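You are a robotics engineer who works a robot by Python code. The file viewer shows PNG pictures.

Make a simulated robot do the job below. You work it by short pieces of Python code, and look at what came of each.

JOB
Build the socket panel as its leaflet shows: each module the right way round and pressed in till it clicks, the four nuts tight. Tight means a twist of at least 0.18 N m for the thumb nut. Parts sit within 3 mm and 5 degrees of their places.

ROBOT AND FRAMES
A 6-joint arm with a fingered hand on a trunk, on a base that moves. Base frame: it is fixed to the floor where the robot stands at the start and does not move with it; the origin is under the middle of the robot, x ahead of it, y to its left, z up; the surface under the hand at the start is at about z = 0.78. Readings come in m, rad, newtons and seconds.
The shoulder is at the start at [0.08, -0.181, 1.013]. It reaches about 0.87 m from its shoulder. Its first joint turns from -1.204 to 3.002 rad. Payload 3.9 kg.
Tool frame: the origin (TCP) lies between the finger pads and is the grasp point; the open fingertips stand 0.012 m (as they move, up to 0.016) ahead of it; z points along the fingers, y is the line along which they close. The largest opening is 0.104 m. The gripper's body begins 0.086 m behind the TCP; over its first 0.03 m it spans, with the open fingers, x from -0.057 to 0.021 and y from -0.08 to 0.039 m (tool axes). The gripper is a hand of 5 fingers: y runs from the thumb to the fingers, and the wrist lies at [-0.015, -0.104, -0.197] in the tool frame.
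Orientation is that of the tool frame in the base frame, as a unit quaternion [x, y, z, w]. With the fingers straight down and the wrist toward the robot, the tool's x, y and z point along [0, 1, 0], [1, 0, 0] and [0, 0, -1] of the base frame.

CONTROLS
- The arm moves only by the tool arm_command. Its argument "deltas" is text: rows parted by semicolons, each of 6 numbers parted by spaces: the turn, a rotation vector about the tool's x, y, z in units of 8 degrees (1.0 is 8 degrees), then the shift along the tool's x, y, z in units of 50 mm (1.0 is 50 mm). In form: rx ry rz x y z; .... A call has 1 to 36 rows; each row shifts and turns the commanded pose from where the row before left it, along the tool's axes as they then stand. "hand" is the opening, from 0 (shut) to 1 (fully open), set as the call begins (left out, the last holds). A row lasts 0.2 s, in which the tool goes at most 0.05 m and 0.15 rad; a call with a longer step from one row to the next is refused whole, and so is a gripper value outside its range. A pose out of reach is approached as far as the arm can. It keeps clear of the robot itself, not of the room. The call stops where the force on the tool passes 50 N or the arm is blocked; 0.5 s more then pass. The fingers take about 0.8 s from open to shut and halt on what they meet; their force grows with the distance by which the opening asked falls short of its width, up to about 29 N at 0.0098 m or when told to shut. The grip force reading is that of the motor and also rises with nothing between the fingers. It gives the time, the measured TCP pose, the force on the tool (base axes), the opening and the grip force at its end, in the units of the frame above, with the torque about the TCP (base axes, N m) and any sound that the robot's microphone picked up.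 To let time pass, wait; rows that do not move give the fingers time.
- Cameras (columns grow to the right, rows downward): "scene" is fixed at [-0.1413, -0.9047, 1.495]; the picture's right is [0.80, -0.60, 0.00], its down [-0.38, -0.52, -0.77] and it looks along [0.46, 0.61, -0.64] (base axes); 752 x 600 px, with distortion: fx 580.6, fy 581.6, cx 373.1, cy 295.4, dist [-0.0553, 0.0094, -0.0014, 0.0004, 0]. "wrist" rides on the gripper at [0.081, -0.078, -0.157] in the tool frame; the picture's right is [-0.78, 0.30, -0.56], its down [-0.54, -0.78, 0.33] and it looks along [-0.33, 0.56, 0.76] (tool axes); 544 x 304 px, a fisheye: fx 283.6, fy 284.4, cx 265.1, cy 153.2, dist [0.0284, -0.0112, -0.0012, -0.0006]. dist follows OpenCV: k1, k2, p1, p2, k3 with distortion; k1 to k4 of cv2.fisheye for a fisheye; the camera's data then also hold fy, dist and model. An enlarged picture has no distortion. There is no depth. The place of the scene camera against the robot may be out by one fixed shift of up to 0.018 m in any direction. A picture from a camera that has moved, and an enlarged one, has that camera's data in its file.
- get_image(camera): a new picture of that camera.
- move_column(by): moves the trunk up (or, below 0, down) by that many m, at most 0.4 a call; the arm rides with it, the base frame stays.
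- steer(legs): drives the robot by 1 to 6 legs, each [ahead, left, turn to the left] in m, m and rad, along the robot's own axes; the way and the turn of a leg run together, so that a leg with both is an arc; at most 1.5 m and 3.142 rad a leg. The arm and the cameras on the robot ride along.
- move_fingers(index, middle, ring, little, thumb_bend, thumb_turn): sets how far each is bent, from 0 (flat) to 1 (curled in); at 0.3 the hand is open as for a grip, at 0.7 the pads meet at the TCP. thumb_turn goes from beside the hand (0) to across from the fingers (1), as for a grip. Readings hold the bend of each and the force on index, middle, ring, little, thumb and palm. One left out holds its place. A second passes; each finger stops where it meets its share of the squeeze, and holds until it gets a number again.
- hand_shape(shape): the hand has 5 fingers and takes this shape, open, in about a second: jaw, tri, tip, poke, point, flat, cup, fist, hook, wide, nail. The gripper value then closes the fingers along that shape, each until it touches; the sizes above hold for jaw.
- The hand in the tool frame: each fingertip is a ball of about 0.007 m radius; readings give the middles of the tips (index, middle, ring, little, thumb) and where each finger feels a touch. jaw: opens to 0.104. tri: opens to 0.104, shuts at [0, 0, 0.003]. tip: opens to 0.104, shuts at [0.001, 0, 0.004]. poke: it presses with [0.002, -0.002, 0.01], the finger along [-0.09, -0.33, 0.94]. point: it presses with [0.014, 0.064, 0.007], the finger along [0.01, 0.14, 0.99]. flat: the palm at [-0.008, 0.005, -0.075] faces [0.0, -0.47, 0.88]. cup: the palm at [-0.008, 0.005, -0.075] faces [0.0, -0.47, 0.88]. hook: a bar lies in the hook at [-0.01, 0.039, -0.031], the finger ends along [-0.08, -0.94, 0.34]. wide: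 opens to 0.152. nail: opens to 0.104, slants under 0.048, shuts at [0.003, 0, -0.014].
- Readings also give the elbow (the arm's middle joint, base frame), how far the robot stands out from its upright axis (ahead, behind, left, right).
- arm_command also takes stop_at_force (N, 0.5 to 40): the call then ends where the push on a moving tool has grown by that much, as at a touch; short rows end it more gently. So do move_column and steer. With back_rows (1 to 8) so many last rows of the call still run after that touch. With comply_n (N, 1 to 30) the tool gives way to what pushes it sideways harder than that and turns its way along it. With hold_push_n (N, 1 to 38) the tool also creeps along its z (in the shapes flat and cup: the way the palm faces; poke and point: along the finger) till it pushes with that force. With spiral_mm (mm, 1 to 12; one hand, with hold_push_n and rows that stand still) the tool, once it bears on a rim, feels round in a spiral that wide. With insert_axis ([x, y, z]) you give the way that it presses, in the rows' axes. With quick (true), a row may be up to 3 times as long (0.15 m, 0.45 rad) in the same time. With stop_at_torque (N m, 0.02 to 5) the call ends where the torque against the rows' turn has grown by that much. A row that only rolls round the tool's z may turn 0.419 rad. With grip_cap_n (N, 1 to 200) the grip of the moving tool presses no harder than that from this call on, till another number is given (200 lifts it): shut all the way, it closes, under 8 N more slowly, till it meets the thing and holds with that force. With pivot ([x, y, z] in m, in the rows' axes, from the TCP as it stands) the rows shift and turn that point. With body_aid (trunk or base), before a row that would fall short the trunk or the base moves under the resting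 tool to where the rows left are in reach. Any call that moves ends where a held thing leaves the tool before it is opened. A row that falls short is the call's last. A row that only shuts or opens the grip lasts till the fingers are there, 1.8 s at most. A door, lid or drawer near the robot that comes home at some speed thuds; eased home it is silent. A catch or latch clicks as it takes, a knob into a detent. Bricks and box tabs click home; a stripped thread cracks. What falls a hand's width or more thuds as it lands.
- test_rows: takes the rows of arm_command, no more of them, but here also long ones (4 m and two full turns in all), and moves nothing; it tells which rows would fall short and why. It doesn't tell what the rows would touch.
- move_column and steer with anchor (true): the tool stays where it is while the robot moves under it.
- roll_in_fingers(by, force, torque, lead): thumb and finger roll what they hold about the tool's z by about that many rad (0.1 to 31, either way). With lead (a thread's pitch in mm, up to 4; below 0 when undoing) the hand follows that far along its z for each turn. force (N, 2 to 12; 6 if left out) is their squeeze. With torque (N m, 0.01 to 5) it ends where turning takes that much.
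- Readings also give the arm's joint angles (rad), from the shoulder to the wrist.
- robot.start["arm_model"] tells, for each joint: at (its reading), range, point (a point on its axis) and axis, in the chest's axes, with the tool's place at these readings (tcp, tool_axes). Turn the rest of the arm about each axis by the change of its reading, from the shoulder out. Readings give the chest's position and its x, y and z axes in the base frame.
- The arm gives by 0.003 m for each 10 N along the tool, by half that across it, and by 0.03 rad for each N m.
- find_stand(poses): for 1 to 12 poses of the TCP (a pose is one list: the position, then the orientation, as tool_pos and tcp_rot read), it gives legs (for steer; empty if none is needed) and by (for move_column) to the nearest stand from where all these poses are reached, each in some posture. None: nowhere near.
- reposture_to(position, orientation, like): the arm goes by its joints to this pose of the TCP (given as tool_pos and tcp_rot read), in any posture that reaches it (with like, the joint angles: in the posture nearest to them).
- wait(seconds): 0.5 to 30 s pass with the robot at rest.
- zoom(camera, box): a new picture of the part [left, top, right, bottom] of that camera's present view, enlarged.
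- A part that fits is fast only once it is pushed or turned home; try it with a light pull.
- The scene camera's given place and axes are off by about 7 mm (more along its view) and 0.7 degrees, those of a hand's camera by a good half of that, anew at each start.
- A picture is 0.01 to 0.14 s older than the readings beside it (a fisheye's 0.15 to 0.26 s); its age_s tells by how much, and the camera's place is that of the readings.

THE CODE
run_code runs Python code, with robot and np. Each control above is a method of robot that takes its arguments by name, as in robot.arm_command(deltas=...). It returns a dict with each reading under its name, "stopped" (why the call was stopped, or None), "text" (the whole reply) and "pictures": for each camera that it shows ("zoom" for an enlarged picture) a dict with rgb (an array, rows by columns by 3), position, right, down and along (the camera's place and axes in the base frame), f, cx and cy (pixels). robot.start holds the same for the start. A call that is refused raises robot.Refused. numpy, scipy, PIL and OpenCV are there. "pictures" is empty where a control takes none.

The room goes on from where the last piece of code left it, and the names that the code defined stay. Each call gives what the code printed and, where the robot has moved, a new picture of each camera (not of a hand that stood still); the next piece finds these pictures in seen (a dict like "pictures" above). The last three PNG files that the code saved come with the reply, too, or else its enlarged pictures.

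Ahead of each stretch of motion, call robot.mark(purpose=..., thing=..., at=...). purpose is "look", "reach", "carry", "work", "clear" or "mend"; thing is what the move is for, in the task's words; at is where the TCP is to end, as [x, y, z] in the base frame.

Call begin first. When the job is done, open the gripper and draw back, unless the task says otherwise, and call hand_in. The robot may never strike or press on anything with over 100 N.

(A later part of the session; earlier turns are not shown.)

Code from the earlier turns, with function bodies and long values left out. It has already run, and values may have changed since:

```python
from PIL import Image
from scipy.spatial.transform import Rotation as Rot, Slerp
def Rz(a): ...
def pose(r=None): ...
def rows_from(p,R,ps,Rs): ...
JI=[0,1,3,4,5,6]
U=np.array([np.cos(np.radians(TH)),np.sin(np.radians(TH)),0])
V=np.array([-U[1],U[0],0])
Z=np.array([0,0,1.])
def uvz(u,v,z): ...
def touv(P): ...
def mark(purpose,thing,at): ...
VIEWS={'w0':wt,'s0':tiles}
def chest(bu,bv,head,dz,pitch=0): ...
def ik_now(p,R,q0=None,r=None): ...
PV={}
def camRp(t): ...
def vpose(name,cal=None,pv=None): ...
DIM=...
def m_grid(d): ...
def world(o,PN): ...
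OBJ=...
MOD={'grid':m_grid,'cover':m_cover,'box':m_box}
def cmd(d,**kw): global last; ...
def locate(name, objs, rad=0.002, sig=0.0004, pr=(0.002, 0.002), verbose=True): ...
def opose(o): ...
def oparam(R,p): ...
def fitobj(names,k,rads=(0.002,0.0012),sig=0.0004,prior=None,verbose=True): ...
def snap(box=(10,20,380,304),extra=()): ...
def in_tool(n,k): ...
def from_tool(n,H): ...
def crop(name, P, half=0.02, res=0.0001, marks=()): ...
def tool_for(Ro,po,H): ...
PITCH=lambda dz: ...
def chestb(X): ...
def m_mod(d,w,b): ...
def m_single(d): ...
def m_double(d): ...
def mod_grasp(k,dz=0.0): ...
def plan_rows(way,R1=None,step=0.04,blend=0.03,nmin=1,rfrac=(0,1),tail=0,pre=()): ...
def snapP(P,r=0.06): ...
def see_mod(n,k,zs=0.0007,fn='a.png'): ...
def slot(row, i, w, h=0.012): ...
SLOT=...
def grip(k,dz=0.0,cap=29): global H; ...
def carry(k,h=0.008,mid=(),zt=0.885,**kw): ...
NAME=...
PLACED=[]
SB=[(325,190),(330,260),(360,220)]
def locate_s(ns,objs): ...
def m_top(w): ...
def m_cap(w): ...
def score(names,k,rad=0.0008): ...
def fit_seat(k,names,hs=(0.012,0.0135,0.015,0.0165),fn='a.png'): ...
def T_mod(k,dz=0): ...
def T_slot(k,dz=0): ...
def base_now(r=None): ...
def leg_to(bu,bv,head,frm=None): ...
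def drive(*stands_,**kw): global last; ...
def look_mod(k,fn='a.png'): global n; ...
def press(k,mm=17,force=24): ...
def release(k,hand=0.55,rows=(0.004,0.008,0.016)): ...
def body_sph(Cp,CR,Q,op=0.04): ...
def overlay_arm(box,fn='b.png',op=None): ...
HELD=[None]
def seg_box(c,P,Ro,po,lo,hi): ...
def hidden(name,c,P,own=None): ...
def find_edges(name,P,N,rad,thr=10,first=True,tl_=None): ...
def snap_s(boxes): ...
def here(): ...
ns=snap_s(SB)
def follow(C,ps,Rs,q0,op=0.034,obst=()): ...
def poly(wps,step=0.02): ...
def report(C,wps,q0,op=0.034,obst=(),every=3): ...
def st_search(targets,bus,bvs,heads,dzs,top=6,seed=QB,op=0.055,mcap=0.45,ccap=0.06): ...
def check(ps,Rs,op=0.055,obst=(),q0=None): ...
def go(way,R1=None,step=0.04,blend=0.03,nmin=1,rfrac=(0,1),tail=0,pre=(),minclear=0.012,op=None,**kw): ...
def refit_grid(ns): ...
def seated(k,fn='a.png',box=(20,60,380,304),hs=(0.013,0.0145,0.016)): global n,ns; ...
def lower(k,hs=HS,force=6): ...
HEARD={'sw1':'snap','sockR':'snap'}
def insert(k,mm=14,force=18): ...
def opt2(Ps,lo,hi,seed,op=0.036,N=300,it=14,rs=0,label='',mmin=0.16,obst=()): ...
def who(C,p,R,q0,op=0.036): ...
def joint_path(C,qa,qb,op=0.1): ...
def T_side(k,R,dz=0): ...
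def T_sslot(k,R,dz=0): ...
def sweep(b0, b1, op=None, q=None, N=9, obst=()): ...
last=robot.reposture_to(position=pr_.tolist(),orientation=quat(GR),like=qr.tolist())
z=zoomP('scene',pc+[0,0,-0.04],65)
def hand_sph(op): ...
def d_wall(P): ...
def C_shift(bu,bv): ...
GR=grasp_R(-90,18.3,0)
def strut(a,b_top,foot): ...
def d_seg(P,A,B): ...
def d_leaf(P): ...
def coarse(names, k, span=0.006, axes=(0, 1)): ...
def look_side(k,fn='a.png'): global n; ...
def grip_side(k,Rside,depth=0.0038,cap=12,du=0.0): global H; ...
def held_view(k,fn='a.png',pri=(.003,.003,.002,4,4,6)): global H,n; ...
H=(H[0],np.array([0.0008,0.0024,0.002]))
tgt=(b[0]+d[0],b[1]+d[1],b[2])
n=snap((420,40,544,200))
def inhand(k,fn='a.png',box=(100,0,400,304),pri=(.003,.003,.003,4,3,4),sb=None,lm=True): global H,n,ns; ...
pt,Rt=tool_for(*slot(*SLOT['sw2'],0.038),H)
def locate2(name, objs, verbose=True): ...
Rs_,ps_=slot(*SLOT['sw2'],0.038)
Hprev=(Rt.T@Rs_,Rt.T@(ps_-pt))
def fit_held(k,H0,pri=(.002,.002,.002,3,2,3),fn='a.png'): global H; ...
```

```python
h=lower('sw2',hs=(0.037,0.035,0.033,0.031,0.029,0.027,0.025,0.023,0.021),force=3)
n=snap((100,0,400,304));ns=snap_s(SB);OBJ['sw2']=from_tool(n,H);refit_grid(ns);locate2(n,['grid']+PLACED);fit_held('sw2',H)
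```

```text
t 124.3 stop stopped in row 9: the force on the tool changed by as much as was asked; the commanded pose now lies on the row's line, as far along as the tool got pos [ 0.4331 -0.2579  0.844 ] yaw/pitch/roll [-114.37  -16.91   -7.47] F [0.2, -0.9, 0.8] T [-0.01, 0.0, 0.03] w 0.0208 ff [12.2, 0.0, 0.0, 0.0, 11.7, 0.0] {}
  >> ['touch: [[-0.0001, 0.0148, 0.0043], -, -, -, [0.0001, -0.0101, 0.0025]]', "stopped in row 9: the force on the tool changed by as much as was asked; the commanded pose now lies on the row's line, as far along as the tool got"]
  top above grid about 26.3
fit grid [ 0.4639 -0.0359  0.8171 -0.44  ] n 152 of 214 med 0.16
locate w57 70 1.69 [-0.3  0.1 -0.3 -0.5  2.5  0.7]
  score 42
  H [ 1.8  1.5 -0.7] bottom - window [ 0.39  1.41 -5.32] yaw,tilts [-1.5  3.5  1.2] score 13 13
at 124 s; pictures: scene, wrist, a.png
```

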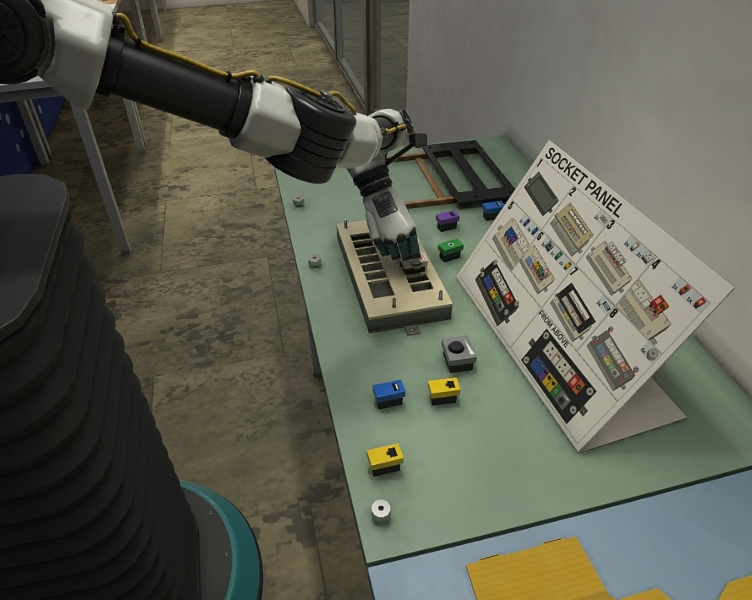

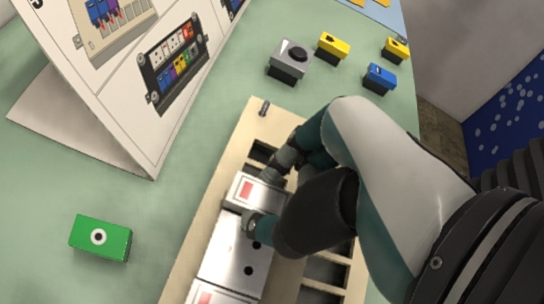

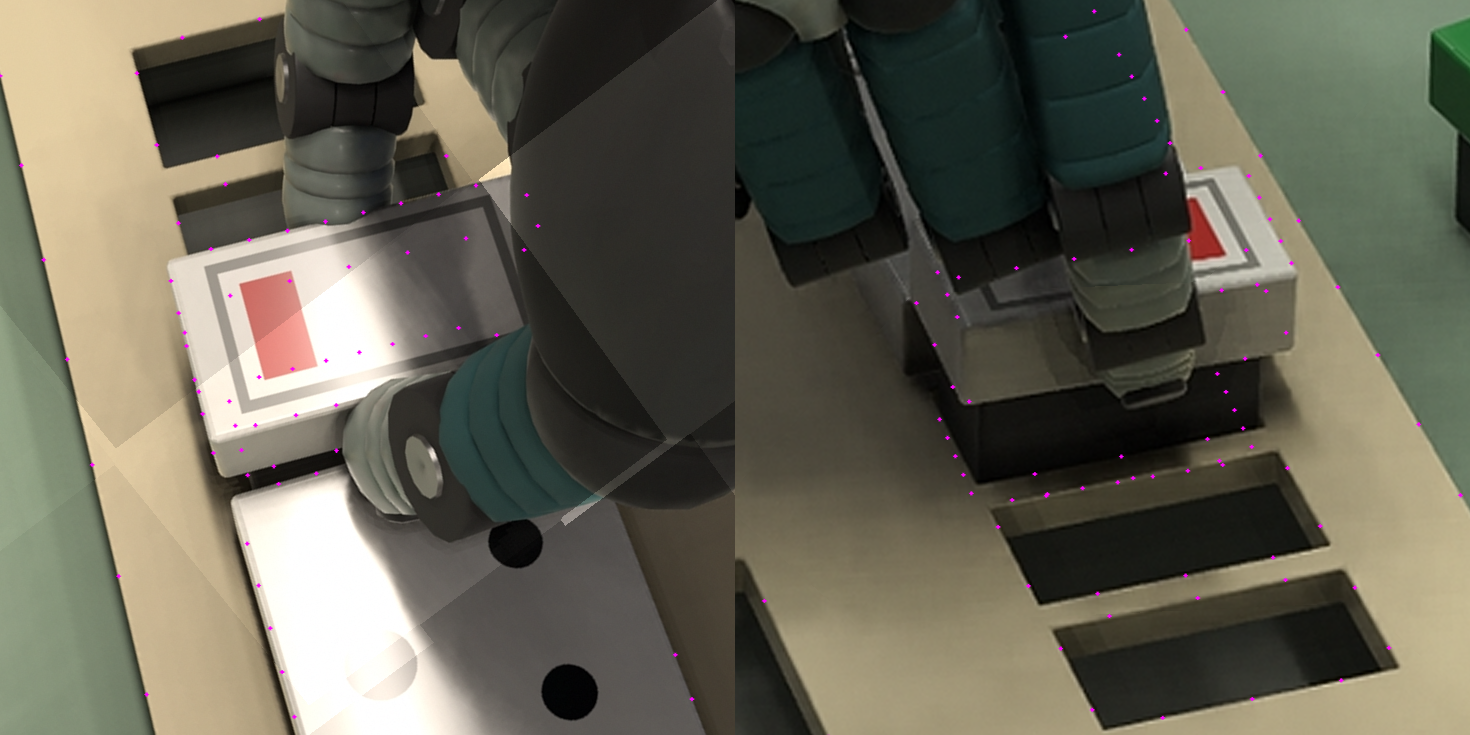

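```python
import inspect
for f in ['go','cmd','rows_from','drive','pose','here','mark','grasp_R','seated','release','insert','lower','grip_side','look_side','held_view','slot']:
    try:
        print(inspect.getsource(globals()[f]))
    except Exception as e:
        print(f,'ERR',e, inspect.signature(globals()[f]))
print(last['text'])
```

```text
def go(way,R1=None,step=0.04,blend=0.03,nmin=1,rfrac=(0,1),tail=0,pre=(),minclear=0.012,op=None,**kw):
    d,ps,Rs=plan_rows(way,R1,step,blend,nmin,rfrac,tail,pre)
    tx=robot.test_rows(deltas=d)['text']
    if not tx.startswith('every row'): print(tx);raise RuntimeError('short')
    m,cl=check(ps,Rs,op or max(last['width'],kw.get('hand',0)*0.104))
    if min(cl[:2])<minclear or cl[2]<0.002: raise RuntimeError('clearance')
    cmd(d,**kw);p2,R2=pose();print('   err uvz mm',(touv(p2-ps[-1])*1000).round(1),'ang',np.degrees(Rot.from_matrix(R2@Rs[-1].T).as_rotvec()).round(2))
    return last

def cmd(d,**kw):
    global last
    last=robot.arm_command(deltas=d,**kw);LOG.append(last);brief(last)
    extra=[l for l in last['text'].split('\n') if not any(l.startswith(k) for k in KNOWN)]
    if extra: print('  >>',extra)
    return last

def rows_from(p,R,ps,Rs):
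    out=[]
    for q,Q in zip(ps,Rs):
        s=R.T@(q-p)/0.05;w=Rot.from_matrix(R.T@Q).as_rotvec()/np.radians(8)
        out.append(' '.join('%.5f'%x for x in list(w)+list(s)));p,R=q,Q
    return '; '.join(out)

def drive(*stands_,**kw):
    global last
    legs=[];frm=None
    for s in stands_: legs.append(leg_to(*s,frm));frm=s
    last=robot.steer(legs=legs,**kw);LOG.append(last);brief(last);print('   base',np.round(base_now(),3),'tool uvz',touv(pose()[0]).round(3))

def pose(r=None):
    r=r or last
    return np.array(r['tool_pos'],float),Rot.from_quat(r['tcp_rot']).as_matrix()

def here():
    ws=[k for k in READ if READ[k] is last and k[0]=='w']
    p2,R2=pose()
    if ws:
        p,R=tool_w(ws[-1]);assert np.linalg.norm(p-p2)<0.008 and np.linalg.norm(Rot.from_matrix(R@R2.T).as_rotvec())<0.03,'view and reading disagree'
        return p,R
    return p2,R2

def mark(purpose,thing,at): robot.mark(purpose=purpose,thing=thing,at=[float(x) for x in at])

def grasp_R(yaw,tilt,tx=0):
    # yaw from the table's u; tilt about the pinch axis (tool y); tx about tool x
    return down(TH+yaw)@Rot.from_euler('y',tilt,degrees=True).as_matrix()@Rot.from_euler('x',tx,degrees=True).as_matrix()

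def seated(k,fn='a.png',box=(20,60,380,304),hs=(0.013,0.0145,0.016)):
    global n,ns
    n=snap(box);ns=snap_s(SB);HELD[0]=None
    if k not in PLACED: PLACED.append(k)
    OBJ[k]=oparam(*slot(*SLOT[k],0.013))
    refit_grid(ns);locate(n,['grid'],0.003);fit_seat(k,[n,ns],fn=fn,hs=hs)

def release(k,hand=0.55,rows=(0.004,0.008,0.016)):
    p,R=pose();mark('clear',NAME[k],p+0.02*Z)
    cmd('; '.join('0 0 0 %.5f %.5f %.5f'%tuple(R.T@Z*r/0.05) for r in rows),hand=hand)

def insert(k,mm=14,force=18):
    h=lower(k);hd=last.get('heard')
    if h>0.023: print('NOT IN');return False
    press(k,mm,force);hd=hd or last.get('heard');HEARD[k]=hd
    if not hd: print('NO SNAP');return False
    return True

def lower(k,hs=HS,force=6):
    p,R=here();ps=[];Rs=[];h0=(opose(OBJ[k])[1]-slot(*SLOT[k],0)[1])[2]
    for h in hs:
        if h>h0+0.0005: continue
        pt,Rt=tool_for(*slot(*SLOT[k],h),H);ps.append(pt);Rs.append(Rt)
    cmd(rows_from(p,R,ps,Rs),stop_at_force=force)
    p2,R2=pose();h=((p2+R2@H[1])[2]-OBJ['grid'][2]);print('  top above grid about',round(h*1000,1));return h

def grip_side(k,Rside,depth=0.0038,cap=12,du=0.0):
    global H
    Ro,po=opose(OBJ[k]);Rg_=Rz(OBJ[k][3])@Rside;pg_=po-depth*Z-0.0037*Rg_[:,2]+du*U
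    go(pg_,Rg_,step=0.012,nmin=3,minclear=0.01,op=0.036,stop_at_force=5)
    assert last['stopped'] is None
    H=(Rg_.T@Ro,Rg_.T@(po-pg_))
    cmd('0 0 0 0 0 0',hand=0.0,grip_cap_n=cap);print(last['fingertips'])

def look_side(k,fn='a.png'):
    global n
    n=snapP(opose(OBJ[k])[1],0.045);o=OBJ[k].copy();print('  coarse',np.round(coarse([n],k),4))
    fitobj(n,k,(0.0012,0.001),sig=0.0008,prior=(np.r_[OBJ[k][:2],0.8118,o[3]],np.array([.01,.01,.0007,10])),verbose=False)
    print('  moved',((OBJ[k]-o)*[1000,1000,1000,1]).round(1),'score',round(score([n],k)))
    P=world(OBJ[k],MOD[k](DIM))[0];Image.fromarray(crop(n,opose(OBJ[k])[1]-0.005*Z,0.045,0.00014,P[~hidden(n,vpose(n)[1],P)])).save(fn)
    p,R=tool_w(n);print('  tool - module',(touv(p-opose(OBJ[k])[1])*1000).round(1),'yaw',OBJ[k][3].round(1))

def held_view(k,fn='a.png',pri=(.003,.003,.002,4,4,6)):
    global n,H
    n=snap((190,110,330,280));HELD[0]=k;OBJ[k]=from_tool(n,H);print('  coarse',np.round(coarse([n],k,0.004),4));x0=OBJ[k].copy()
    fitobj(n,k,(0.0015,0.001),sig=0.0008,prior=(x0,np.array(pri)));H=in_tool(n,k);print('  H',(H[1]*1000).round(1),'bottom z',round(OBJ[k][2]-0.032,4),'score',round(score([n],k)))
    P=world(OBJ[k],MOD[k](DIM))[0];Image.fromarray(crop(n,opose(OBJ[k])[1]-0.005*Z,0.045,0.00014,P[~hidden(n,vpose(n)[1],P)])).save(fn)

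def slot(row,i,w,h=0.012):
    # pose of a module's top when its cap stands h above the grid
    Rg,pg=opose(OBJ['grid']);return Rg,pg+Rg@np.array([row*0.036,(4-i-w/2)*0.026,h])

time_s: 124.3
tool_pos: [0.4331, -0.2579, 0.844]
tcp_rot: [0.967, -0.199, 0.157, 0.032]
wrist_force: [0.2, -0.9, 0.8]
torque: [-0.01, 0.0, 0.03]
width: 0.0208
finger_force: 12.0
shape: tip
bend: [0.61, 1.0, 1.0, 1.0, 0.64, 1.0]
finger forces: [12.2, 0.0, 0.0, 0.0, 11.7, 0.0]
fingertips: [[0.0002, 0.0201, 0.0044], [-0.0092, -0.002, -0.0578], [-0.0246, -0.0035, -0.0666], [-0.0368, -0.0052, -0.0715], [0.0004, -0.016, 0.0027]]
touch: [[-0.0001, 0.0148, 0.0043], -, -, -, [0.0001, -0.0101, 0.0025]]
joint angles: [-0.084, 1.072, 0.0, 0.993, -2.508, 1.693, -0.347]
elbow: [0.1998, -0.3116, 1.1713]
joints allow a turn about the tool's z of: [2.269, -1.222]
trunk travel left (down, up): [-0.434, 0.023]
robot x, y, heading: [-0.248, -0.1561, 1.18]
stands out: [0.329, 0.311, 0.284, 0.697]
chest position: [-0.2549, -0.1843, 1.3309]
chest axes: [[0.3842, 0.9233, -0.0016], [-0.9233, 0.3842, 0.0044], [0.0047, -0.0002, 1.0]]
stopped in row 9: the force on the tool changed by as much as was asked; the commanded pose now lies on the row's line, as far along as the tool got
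at 124 s; pictures: none, as the robot has not moved
```

```python
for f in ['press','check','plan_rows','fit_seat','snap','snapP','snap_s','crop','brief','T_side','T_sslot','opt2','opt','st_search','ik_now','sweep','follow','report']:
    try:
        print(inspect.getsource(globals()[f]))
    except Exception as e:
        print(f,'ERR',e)
g=robot.get_image(camera='wrist')['pictures']['wrist']['rgb'];Image.fromarray(g).resize((1088,608),Image.LANCZOS).save('a.png')
z=robot.zoom(camera='scene',box=list(SB));Image.fromarray(z['pictures']['zoom']['rgb']).save('b.png')
```

```text
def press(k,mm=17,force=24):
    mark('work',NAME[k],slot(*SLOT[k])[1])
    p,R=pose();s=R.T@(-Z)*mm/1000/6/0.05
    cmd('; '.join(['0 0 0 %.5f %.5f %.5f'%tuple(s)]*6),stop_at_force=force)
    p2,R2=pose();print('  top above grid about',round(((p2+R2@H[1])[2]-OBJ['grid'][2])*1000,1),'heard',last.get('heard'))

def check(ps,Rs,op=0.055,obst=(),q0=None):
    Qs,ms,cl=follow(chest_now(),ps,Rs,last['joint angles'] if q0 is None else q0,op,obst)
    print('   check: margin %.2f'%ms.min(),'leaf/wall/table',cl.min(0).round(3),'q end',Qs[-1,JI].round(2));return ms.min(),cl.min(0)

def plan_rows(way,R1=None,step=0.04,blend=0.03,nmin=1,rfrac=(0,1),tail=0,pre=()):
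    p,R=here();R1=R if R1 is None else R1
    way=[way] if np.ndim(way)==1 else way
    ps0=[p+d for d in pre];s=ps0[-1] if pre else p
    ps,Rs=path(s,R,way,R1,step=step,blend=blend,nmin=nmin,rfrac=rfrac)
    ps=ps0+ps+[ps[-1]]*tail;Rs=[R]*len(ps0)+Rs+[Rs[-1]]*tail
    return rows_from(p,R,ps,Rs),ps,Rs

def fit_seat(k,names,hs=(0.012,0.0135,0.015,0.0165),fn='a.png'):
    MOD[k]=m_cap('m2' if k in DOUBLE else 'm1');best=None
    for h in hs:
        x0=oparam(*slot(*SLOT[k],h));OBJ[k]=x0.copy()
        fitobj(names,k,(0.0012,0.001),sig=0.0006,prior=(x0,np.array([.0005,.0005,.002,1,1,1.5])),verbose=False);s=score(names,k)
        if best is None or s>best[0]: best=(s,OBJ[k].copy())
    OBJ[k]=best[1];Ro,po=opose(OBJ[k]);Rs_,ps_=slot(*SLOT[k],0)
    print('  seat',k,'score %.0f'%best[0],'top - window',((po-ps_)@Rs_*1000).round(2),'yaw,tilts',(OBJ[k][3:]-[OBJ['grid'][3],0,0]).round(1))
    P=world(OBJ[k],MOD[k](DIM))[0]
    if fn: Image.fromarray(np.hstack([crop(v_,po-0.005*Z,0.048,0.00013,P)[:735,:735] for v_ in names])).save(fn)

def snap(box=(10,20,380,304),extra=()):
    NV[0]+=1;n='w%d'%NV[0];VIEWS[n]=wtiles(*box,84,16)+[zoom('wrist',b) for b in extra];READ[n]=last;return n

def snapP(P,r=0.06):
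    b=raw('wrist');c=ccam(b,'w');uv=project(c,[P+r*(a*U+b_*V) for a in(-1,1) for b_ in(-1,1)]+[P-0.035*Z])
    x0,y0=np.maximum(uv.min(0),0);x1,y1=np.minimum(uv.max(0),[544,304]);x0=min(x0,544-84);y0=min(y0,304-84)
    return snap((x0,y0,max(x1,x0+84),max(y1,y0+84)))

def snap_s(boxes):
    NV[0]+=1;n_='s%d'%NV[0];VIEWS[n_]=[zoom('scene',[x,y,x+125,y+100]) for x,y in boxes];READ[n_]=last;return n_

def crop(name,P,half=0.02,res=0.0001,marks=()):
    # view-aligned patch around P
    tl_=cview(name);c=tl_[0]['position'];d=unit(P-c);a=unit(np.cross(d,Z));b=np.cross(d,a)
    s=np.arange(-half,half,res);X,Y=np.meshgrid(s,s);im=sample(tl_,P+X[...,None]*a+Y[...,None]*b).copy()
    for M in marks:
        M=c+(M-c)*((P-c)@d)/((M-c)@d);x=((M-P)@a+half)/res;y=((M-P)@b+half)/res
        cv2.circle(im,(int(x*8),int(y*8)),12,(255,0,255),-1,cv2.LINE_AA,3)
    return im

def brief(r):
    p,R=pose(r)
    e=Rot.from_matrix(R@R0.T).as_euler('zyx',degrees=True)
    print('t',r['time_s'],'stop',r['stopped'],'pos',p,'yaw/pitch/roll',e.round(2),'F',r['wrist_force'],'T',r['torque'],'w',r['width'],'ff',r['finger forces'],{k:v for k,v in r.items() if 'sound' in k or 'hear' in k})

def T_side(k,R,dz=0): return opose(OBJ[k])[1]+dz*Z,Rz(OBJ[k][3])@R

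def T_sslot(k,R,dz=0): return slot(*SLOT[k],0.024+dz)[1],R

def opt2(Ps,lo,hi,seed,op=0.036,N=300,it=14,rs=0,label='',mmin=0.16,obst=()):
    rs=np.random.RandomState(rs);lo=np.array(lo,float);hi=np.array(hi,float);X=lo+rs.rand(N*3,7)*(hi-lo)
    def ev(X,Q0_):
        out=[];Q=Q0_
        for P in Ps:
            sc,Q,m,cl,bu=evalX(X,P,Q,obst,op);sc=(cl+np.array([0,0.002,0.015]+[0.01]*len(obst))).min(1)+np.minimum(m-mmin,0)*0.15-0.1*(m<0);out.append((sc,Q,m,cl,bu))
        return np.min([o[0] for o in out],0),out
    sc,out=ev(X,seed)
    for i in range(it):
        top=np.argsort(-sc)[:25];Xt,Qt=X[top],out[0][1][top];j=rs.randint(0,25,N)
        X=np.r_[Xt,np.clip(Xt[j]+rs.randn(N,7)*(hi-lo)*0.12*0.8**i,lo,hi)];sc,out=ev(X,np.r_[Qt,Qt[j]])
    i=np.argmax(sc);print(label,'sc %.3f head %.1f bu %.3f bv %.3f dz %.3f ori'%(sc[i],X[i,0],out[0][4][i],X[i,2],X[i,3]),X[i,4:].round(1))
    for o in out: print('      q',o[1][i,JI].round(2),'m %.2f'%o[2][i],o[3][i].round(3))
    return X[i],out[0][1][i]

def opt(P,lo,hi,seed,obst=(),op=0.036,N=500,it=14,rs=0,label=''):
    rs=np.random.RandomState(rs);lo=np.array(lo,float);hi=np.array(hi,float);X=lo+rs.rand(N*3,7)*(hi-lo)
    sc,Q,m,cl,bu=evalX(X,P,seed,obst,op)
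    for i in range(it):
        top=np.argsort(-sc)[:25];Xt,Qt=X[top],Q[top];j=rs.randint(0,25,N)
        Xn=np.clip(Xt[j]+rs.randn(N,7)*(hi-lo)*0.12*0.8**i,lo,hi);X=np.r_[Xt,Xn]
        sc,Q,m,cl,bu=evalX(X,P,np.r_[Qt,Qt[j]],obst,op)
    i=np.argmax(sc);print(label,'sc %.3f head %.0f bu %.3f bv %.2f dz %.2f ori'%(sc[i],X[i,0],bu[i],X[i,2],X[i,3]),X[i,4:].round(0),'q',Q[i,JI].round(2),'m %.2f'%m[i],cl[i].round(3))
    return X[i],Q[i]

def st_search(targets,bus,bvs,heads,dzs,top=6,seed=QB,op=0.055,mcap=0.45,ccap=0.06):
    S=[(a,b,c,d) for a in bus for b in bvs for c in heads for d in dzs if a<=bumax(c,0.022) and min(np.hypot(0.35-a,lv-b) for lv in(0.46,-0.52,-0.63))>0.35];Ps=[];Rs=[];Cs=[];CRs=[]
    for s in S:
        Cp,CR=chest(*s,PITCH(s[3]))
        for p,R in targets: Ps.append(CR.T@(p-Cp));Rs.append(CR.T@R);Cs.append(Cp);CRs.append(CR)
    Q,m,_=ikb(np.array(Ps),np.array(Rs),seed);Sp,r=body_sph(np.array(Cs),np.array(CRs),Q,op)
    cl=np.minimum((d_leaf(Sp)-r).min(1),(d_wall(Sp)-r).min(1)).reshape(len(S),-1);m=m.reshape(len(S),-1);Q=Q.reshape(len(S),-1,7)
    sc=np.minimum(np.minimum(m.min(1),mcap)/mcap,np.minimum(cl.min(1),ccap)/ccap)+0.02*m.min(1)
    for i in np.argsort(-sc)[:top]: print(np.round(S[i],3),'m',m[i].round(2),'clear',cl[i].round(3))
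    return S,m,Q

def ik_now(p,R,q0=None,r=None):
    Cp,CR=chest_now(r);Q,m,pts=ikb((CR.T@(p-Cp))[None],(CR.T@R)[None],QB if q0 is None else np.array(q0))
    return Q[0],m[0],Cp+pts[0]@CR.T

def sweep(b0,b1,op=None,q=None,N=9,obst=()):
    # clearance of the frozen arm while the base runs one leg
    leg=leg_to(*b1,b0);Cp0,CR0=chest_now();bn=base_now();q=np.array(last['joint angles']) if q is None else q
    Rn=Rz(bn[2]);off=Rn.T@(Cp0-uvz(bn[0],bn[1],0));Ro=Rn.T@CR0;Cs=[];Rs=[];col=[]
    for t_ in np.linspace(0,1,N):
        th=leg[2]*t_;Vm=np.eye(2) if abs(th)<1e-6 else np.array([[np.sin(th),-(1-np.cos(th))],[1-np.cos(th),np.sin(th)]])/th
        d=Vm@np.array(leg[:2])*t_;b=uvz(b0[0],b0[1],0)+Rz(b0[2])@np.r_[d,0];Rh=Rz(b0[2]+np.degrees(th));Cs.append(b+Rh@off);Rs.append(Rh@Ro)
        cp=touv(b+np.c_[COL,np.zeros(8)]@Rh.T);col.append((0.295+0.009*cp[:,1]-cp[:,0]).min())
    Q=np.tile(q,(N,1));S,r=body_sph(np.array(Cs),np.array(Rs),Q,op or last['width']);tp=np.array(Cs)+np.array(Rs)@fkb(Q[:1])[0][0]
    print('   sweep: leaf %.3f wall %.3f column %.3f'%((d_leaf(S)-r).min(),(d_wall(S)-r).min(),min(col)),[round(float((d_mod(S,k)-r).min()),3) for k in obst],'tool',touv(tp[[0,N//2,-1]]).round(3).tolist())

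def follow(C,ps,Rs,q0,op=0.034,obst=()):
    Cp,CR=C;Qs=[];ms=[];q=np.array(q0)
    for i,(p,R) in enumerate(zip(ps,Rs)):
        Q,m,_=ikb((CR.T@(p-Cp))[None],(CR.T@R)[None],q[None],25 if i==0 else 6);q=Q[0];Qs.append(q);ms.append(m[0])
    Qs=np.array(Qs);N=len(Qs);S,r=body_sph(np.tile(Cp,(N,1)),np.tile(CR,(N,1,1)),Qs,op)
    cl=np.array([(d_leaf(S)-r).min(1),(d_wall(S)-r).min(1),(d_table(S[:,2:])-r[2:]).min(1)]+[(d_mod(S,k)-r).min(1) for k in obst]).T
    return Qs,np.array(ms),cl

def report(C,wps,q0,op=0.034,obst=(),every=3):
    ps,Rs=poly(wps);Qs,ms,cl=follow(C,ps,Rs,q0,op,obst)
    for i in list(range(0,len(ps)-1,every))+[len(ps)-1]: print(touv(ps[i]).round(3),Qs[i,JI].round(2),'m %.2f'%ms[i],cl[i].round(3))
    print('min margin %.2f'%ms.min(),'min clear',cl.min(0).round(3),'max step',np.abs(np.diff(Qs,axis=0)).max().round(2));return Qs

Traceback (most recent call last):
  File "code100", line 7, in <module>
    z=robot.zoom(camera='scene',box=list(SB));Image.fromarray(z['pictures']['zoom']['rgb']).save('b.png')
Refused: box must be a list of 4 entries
at 124 s; pictures: a.png
```

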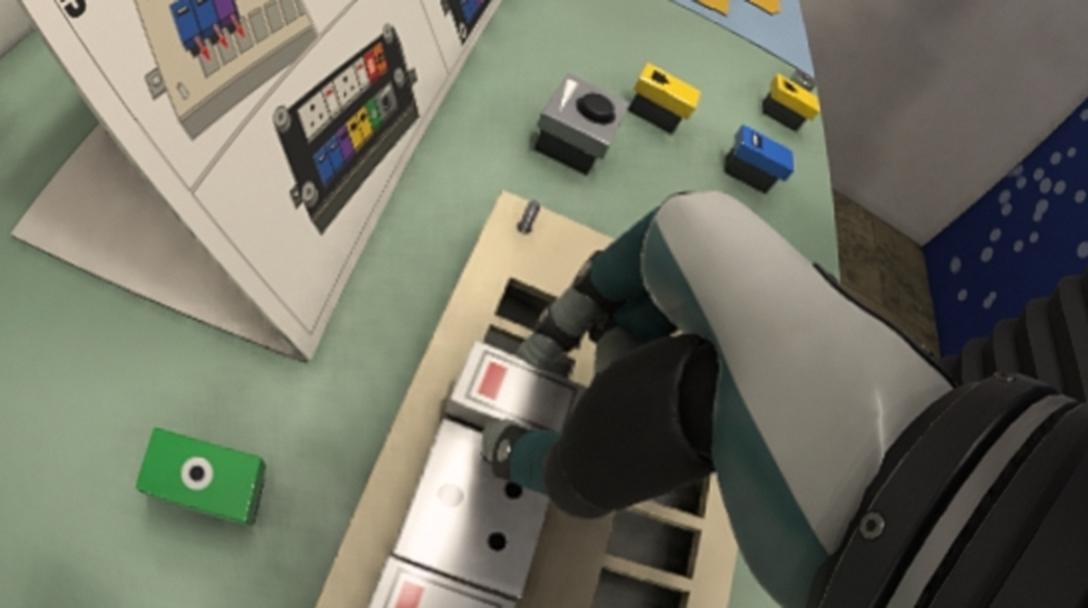

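```python
release('sw2',hand=0.32,rows=(0.001,0.003,0.005,0.006))
print(last['fingertips'])
n=snap((170,110,330,280));ns=snap_s(SB);HELD[0]=None
refit_grid(ns);locate(n,['grid'],0.003)
fit_seat('sw2',[n,ns],hs=(0.014,0.016,0.018,0.02,0.023,0.026))
```

```text
t 126.2 stop None pos [ 0.433  -0.2575  0.8585] yaw/pitch/roll [-114.37  -16.91   -7.47] F [0.5, 0.2, 0.0] T [0.01, 0.01, -0.02] w 0.034 ff [0.0, 0.1, 0.0, 0.1, 0.0, 0.0] {}
[[0.0001, 0.0237, 0.0038], [-0.0098, -0.0039, -0.0475], [-0.0254, -0.0067, -0.0559], [-0.0357, -0.0081, -0.0621], [-0.0007, -0.0254, 0.0027]]
fit grid [ 0.4639 -0.0359  0.8171 -0.4389] n 162 of 214 med 0.15
locate w59 32 0.51 [-0.5 -0.3 -0.4 -0.2  2.5 -0.8]
  seat sw2 score 28 top - window [-0.62 -0.77 26.47] yaw,tilts [-1.2  2.7 -2.2]
at 126 s; pictures: scene, wrist, a.png
```

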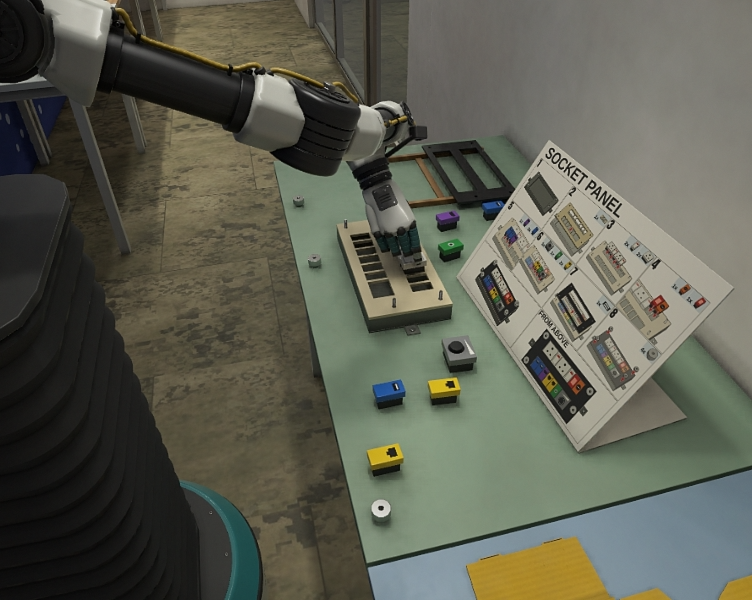

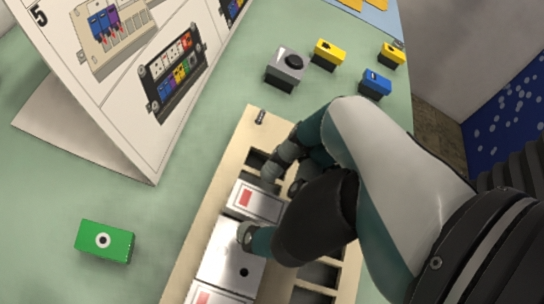

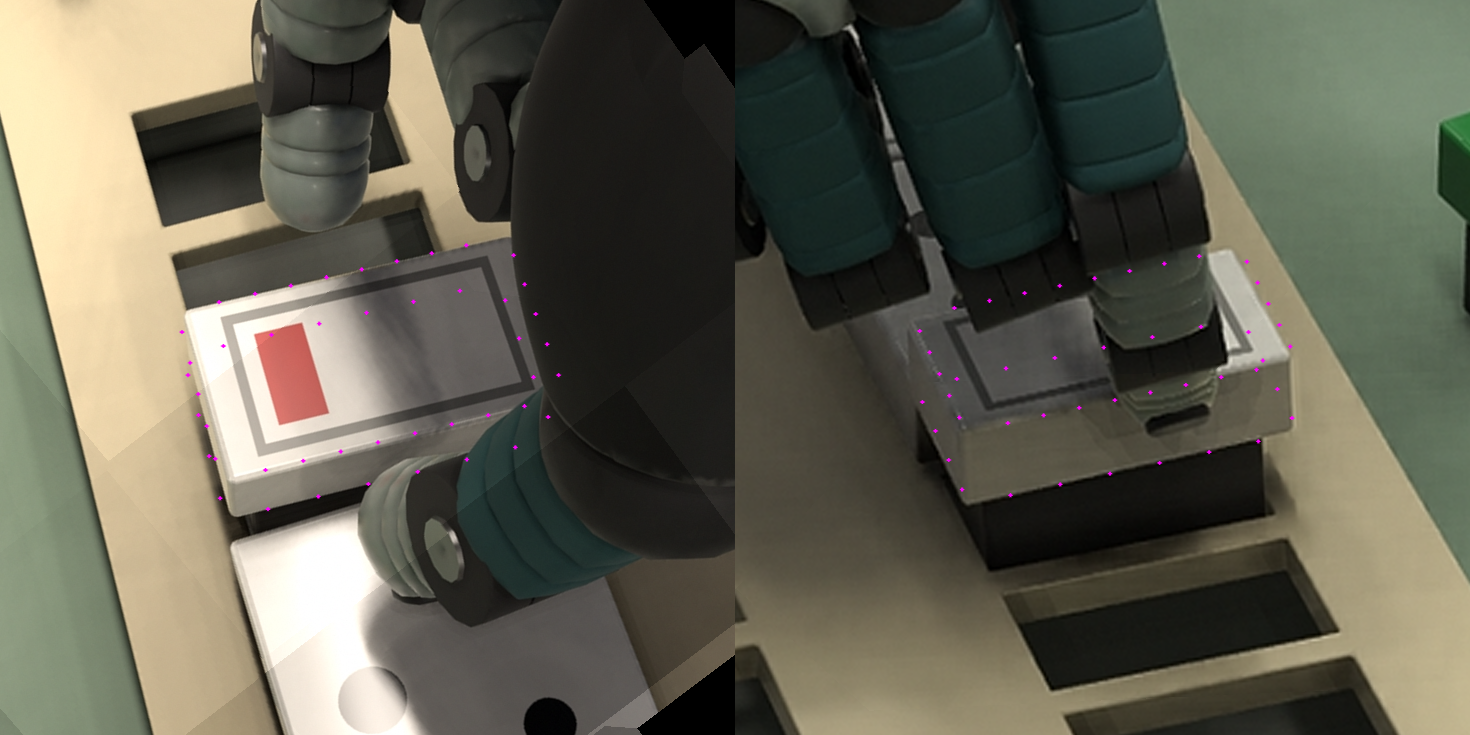

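```python
def push_top(k,force=18,deep=0.011,hand=0.0):
    p,R=here();Rs_,ps_=slot(*SLOT[k],0.013);tip=p+R@np.array([0.0005,0,0.004])
    d=ps_-tip;d[2]=0;print('  lateral',(touv(d)*1000).round(1))
    mark('work',NAME[k],ps_+0.011*Z)
    z0=tip[2]-0.007;tot=z0-(ps_[2]-deep);N=int(np.ceil(tot/0.004))
    ps=[p+d*0.6,p+d]+[p+d-Z*tot*(i+1)/N for i in range(N)]
    cmd(rows_from(p,R,ps,[R]*len(ps)),hand=hand,stop_at_force=force)
    p2,R2=pose();t=np.array(last['fingertips'])[[0,4]];print('  tips bottom above grid',(((p2+t@R2.T)[:,2]-0.007-OBJ['grid'][2])*1000).round(1),'heard',last.get('heard'));HEARD[k]=last.get('heard')
push_top('sw2')
```

```text
lateral [-1.  -1.4  0. ]
t 128.7 stop stopped in row 9: the force on the tool changed by as much as was asked; the commanded pose now lies on the row's line, as far along as the tool got pos [ 0.4314 -0.2591  0.8412] yaw/pitch/roll [-114.57  -17.33   -7.71] F [0.7, -0.1, 2.9] T [-0.01, 0.01, -0.02] w 0.0048 ff [14.2, 0.0, 0.1, 0.1, 19.5, 0.0] {'heard': 'snap'}
  >> ['touch: [[-0.0043, 0.0135, 0.0111], -, -, -, [-0.005, -0.0122, 0.0116]]', 'heard: snap', "stopped in row 9: the force on the tool changed by as much as was asked; the commanded pose now lies on the row's line, as far along as the tool got"]
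  tips bottom above grid [13.1 14.7] heard snap
at 129 s; pictures: scene, wrist
```

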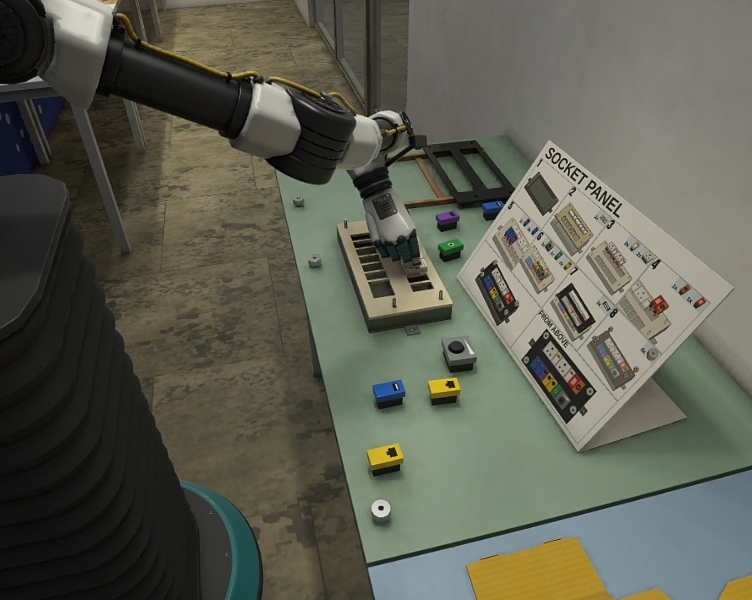

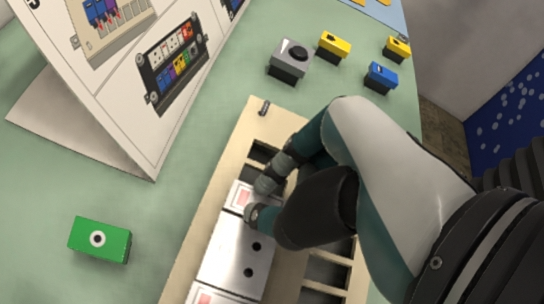

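```python
if 'sw2' not in PLACED: PLACED.append('sw2')
OBJ['sw2']=oparam(*slot(*SLOT['sw2'],0.013))
print({k:np.round(OBJ[k],4) for k in ['orange','red','blue1','purple','green']})
print(base_now(),touv(pose()[0]),last['joint angles'])
p,R=pose();print('tilt',np.degrees(Rot.from_matrix(GR.T@R).as_rotvec()))
q0=np.array(last['joint angles'])
for bv in [0.10,0.05,0.0,-0.03]:
    C=chest(0.105,bv,67.5,0.3,PITCH(0.3))
    Ro=Rz(OBJ['orange'][3])@GR;po=opose(OBJ['orange'])[1]
    print('bv',bv)
    wps=[(uvz(0.775,bv+0.165,0.885),GR),(uvz(0.83,bv+0.07,0.872),GR),(po+0.045*Z+0.06*V,Ro),(po+0.03*Z,Ro),(po-0.0003*Z,Ro)]
    report(C,wps,q0,0.036,obst=('red','blue1'),every=4)
```

```text
{'orange': array([ 0.8657, -0.0922,  0.8122, -1.5789]), 'red': array([0.882 , 0.135 , 0.8111, 2.9188]), 'blue1': array([0.7411, 0.109 , 0.8115, 1.8434]), 'purple': array([0.6282, 0.0945, 0.8119, 8.1528]), 'green': array([ 5.98100e-01, -8.90000e-03,  8.11900e-01,  1.18899e+01])}
(np.float64(-0.1702189036571963), np.float64(-0.23853036460321383), np.float64(67.60901982543714)) [ 0.49745256 -0.07602445  0.8412    ] [-0.089, 1.07, 0.0, 0.995, -2.512, 1.684, -0.339]
tilt [-0.31230968  0.61734011  1.04316487]
bv 0.1
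[0.775 0.265 0.885] [-0.15  1.17  1.07 -2.39  1.72 -0.33] m 0.28 [0.215 0.124 0.102 0.136 0.122]
[0.812 0.202 0.876] [-0.42  1.28  1.   -2.17  1.5  -0.35] m 0.19 [0.208 0.087 0.093 0.075 0.079]
[0.836 0.133 0.869] [-0.77  1.38  0.94 -1.89  1.24 -0.38] m 0.09 [0.182 0.062 0.086 0.053 0.076]
[0.849 0.06  0.864] [-1.15  1.46  0.92 -1.55  0.95 -0.42] m -0.02 [0.139 0.047 0.079 0.048 0.081]
[ 0.862 -0.014  0.859] [-1.15  1.4   0.79 -1.41  0.91 -0.57] m -0.29 [0.135 0.019 0.078 0.065 0.1  ]
[ 0.866 -0.077  0.846] [-1.15  1.47  0.83 -0.79  0.63 -0.87] m -0.26 [0.201 0.009 0.072 0.058 0.11 ]
[ 0.866 -0.092  0.812] [-0.88  1.08  0.51 -1.78  0.84 -0.8 ] m 0.21 [0.036 0.029 0.029 0.165 0.15 ]
min margin -0.38 min clear [0.036 0.009 0.029 0.016 0.055] max step 0.66
bv 0.05
[0.775 0.215 0.885] [-0.15  1.17  1.07 -2.39  1.72 -0.33] m 0.28 [0.181 0.124 0.102 0.109 0.087]
[0.812 0.152 0.876] [-0.42  1.28  1.   -2.17  1.5  -0.35] m 0.19 [0.175 0.087 0.093 0.07  0.069]
[0.839 0.082 0.868] [-0.74  1.36  0.93 -1.9   1.25 -0.39] m 0.11 [0.139 0.059 0.085 0.052 0.081]
[0.857 0.006 0.861] [-1.04  1.38  0.86 -1.67  1.02 -0.47] m 0.09 [0.104 0.039 0.078 0.094 0.115]
[ 0.866 -0.062  0.85 ] [-1.09  1.29  0.77 -1.63  0.91 -0.58] m 0.06 [0.071 0.029 0.066 0.151 0.159]
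[ 0.866 -0.092  0.812] [-0.81  1.12  0.58 -1.87  0.93 -0.7 ] m 0.28 [0.036 0.029 0.029 0.165 0.15 ]
min margin 0.06 min clear [0.036 0.029 0.029 0.052 0.068] max step 0.14
bv 0.0
[0.775 0.165 0.885] [-0.15  1.17  1.07 -2.39  1.72 -0.33] m 0.28 [0.148 0.124 0.102 0.101 0.066]
[0.812 0.102 0.876] [-0.42  1.28  1.   -2.17  1.5  -0.35] m 0.19 [0.143 0.087 0.093 0.07  0.071]
[0.842 0.036 0.867] [-0.67  1.34  0.9  -1.96  1.28 -0.41] m 0.13 [0.107 0.055 0.084 0.074 0.094]
[ 0.866 -0.032  0.857] [-0.82  1.31  0.78 -1.83  1.12 -0.52] m 0.16 [0.094 0.029 0.074 0.127 0.141]
[ 0.866 -0.092  0.842] [-0.95  1.26  0.74 -1.76  0.99 -0.57] m 0.21 [0.05  0.029 0.059 0.177 0.172]
[ 0.866 -0.092  0.812] [-0.68  1.14  0.6  -1.98  1.03 -0.64] m 0.30 [0.031 0.029 0.029 0.165 0.15 ]
min margin 0.13 min clear [0.031 0.029 0.029 0.062 0.064] max step 0.14
bv -0.03
[0.775 0.135 0.885] [-0.15  1.17  1.07 -2.39  1.72 -0.33] m 0.28 [0.133 0.124 0.102 0.102 0.063]
[0.812 0.072 0.876] [-0.42  1.28  1.   -2.17  1.5  -0.35] m 0.19 [0.116 0.086 0.093 0.074 0.071]
[0.844 0.011 0.866] [-0.61  1.31  0.88 -2.01  1.31 -0.43] m 0.16 [0.095 0.052 0.083 0.093 0.106]
[ 0.866 -0.047  0.853] [-0.7   1.28  0.75 -1.93  1.18 -0.53] m 0.19 [0.082 0.029 0.07  0.139 0.149]
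[ 0.866 -0.092  0.827] [-0.7   1.2   0.67 -1.96  1.09 -0.59] m 0.27 [0.041 0.029 0.044 0.171 0.161]
[ 0.866 -0.092  0.812] [-0.58  1.14  0.6  -2.07  1.09 -0.63] m 0.30 [0.027 0.029 0.029 0.165 0.15 ]
min margin 0.16 min clear [0.027 0.029 0.029 0.074 0.063] max step 0.13
at 129 s; pictures: none, as the robot has not moved
```

```python
p,R=pose();pc=np.r_[p[:2],0.885];qc,mc,_=ik_now(pc,GR,q0);print(qc[JI].round(2),mc)
for b1 in [(0.105,-0.02,67.5),(0.105,0.0,67.5),(0.105,0.03,67.5)]:
    sweep(base_now(),b1,op=0.04,q=qc,N=15,obst=('green','purple','blue1'))
bv=-0.01
C=chest(0.105,bv,67.5,0.3,PITCH(0.3))
wps=[(uvz(0.772,bv+0.163,0.885),GR),(uvz(0.81,bv+0.10,0.866),GR),(uvz(0.85,bv+0.02,0.85),GR),(po+0.03*Z+0.02*V,Ro),(po+0.028*Z,Ro),(po-0.0003*Z,Ro)]
Qs=report(C,wps,qc,0.04,obst=('red','blue1'),every=2)
```

```text
[-0.19  1.19  1.1  -2.35  1.71 -0.31] 0.27733978380113034
   sweep: leaf 0.051 wall 0.126 column 0.029 [0.062, 0.063, 0.062] tool [[0.497, -0.076, 0.885], [0.635, 0.033, 0.885], [0.773, 0.143, 0.885]]
   sweep: leaf 0.056 wall 0.126 column 0.029 [0.062, 0.062, 0.062] tool [[0.497, -0.076, 0.885], [0.635, 0.043, 0.885], [0.773, 0.163, 0.885]]
   sweep: leaf 0.063 wall 0.126 column 0.029 [0.062, 0.062, 0.062] tool [[0.497, -0.076, 0.885], [0.635, 0.058, 0.885], [0.773, 0.193, 0.885]]
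[0.772 0.153 0.885] [-0.17  1.17  1.09 -2.37  1.72 -0.32] m 0.29 [0.143 0.127 0.102 0.104 0.063]
[0.791 0.122 0.876] [-0.29  1.22  1.04 -2.28  1.61 -0.33] m 0.25 [0.14  0.107 0.092 0.083 0.059]
[0.81  0.09  0.866] [-0.39  1.24  0.98 -2.21  1.5  -0.36] m 0.23 [0.13  0.088 0.083 0.064 0.062]
[0.826 0.058 0.86 ] [-0.5   1.27  0.93 -2.13  1.39 -0.39] m 0.20 [0.116 0.072 0.076 0.059 0.07 ]
[0.842 0.026 0.853] [-0.58  1.27  0.87 -2.07  1.3  -0.44] m 0.20 [0.107 0.056 0.07  0.073 0.091]
[ 0.853 -0.006  0.848] [-0.66  1.27  0.82 -2.    1.21 -0.48] m 0.20 [0.099 0.044 0.065 0.099 0.111]
[ 0.859 -0.039  0.845] [-0.76  1.27  0.78 -1.91  1.13 -0.51] m 0.20 [0.083 0.036 0.062 0.127 0.135]
[ 0.866 -0.072  0.842] [-0.83  1.26  0.74 -1.85  1.07 -0.56] m 0.21 [0.062 0.029 0.059 0.156 0.159]
[ 0.866 -0.092  0.84 ] [-0.89  1.25  0.73 -1.8   1.02 -0.57] m 0.22 [0.049 0.029 0.057 0.175 0.171]
[ 0.866 -0.092  0.812] [-0.65  1.14  0.6  -2.01  1.05 -0.64] m 0.30 [0.03  0.029 0.029 0.165 0.15 ]
min margin 0.19 min clear [0.03  0.029 0.029 0.059 0.059] max step 0.12
at 129 s; pictures: none, as the robot has not moved
```

```python
mark('clear','switch',pc)
go(pc,GR,step=0.02,nmin=3,hand=0.36)
seated('sw2',box=(150,110,330,290))
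```

```text
check: margin 0.28 leaf/wall/table [0.1   0.4   0.064] q end [-0.19  1.19  1.1  -2.35  1.71 -0.31]
t 130.2 stop None pos [ 0.4334 -0.2589  0.8839] yaw/pitch/roll [-113.19  -16.47   -6.95] F [0.5, 0.3, 0.5] T [-0.02, 0.0, 0.0] w 0.0388 ff [0.0, 0.0, 0.0, 0.1, 0.0, 0.0] {}
   err uvz mm [ 1.8  0.9 -1.1] ang [0.16 0.44 0.11]
fit grid [ 0.4632 -0.036   0.8171 -0.4857] n 152 of 214 med 0.16
locate w61 36 0.28 [-0.5 -0.2 -0.4  0.1  2.6  0.1]
  seat sw2 score 35 top - window [ 0.33 -0.18 12.97] yaw,tilts [-0.4  0.5 -0.3]
at 130 s; pictures: scene, wrist, a.png
```

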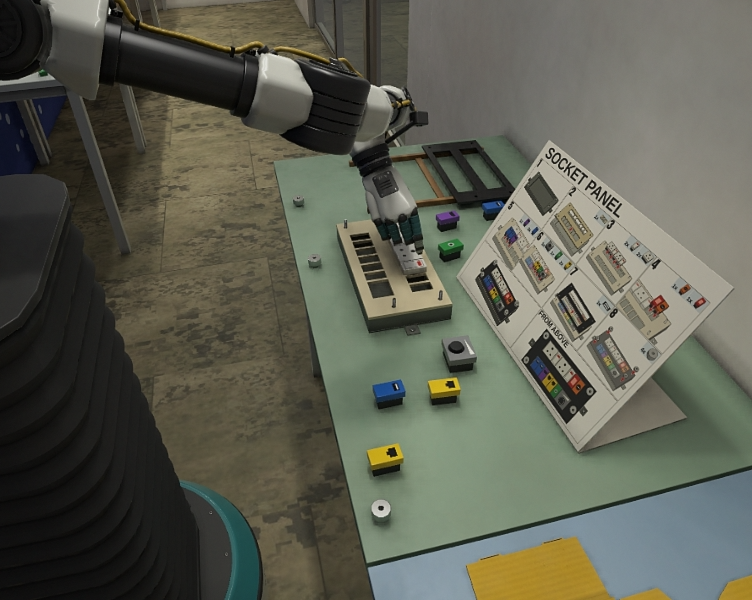

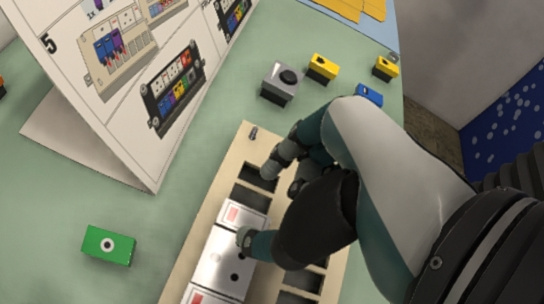

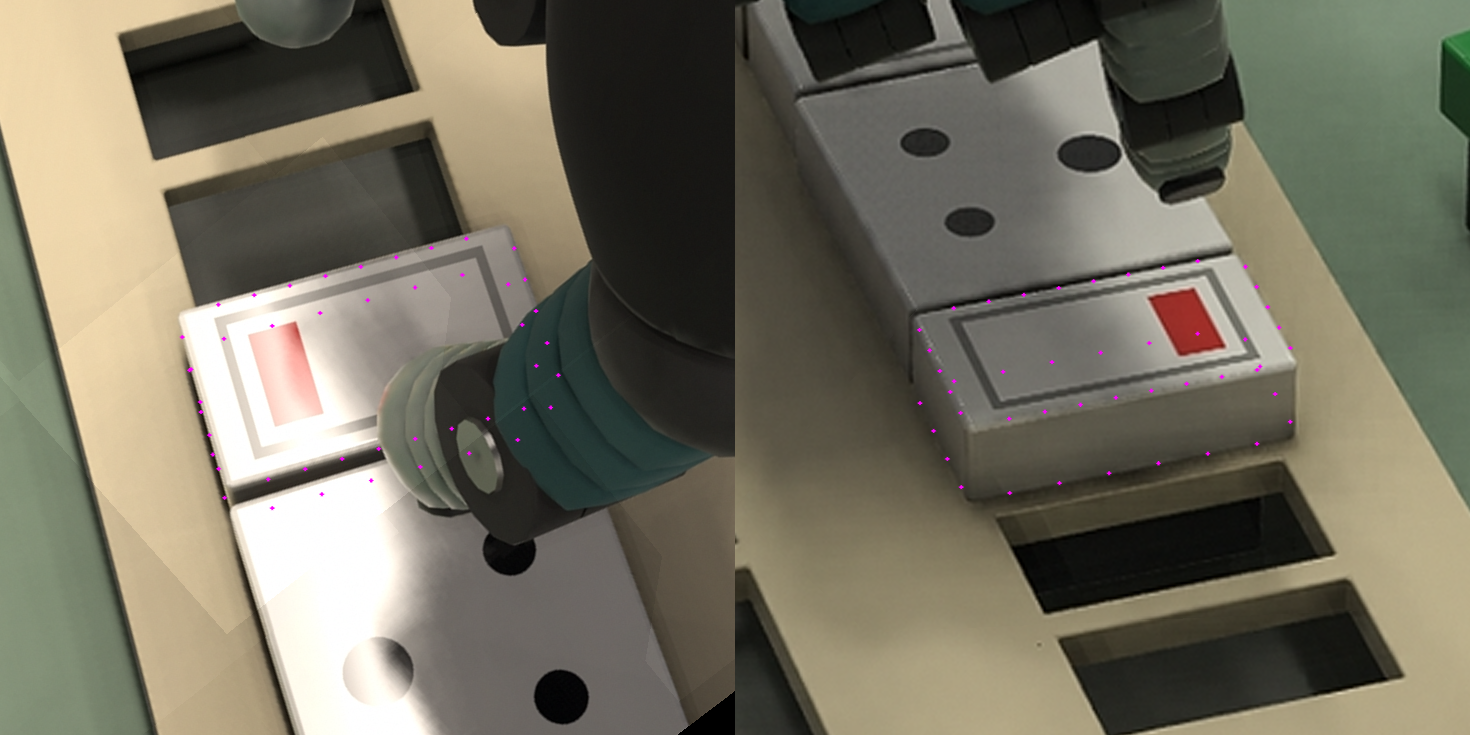

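```python
po=opose(OBJ['orange'])[1];Ro=Rz(OBJ['orange'][3])@GR
mark('reach','orange module',po)
drive((0.104,-0.005,67.5),stop_at_force=None) if False else drive((0.104,-0.005,67.5))
b=base_now();print(b)
way=[uvz(0.81,b[1]+0.10,0.866),uvz(0.85,b[1]+0.02,0.85),po+0.03*Z+0.02*V-0.001*U,po+0.026*Z-0.001*U]
d,ps,Rs=plan_rows(way,Ro,0.03,0.02);print(check(ps,Rs,0.04,obst=('red','blue1')),robot.test_rows(deltas=d)['text'][:200])
```

```text
t 133.2 stop None pos [ 0.7736 -0.1517  0.8841] yaw/pitch/roll [-113.31  -16.46   -6.96] F [0.2, 0.2, -0.1] T [-0.02, 0.03, 0.01] w 0.0388 ff [0.0, 0.1, 0.0, 0.1, 0.0, 0.0] {}
   base [ 1.070e-01 -1.000e-02  6.738e+01] tool uvz [0.773 0.153 0.884]
(np.float64(0.10675389437524085), np.float64(-0.009934587848517891), np.float64(67.37983670738481))
   check: margin 0.16 leaf/wall/table [0.048 0.03  0.055 0.059 0.059] q end [-0.95  1.28  0.76 -1.76  1.   -0.55]
(np.float64(0.16282922123030938), array([0.04800189, 0.02973856, 0.05493462, 0.0585053 , 0.05893214])) every row is in reach
fingertips at the last pose, as now bent (base frame): [[0.756, -0.438, 0.835], [0.745, -0.4, 0.88], [0.73, -0.39, 0.883], [0.719, -0.383, 0.886], [0.777, -0.389, 0.836]]
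at 133 s; pictures: scene, wrist
```

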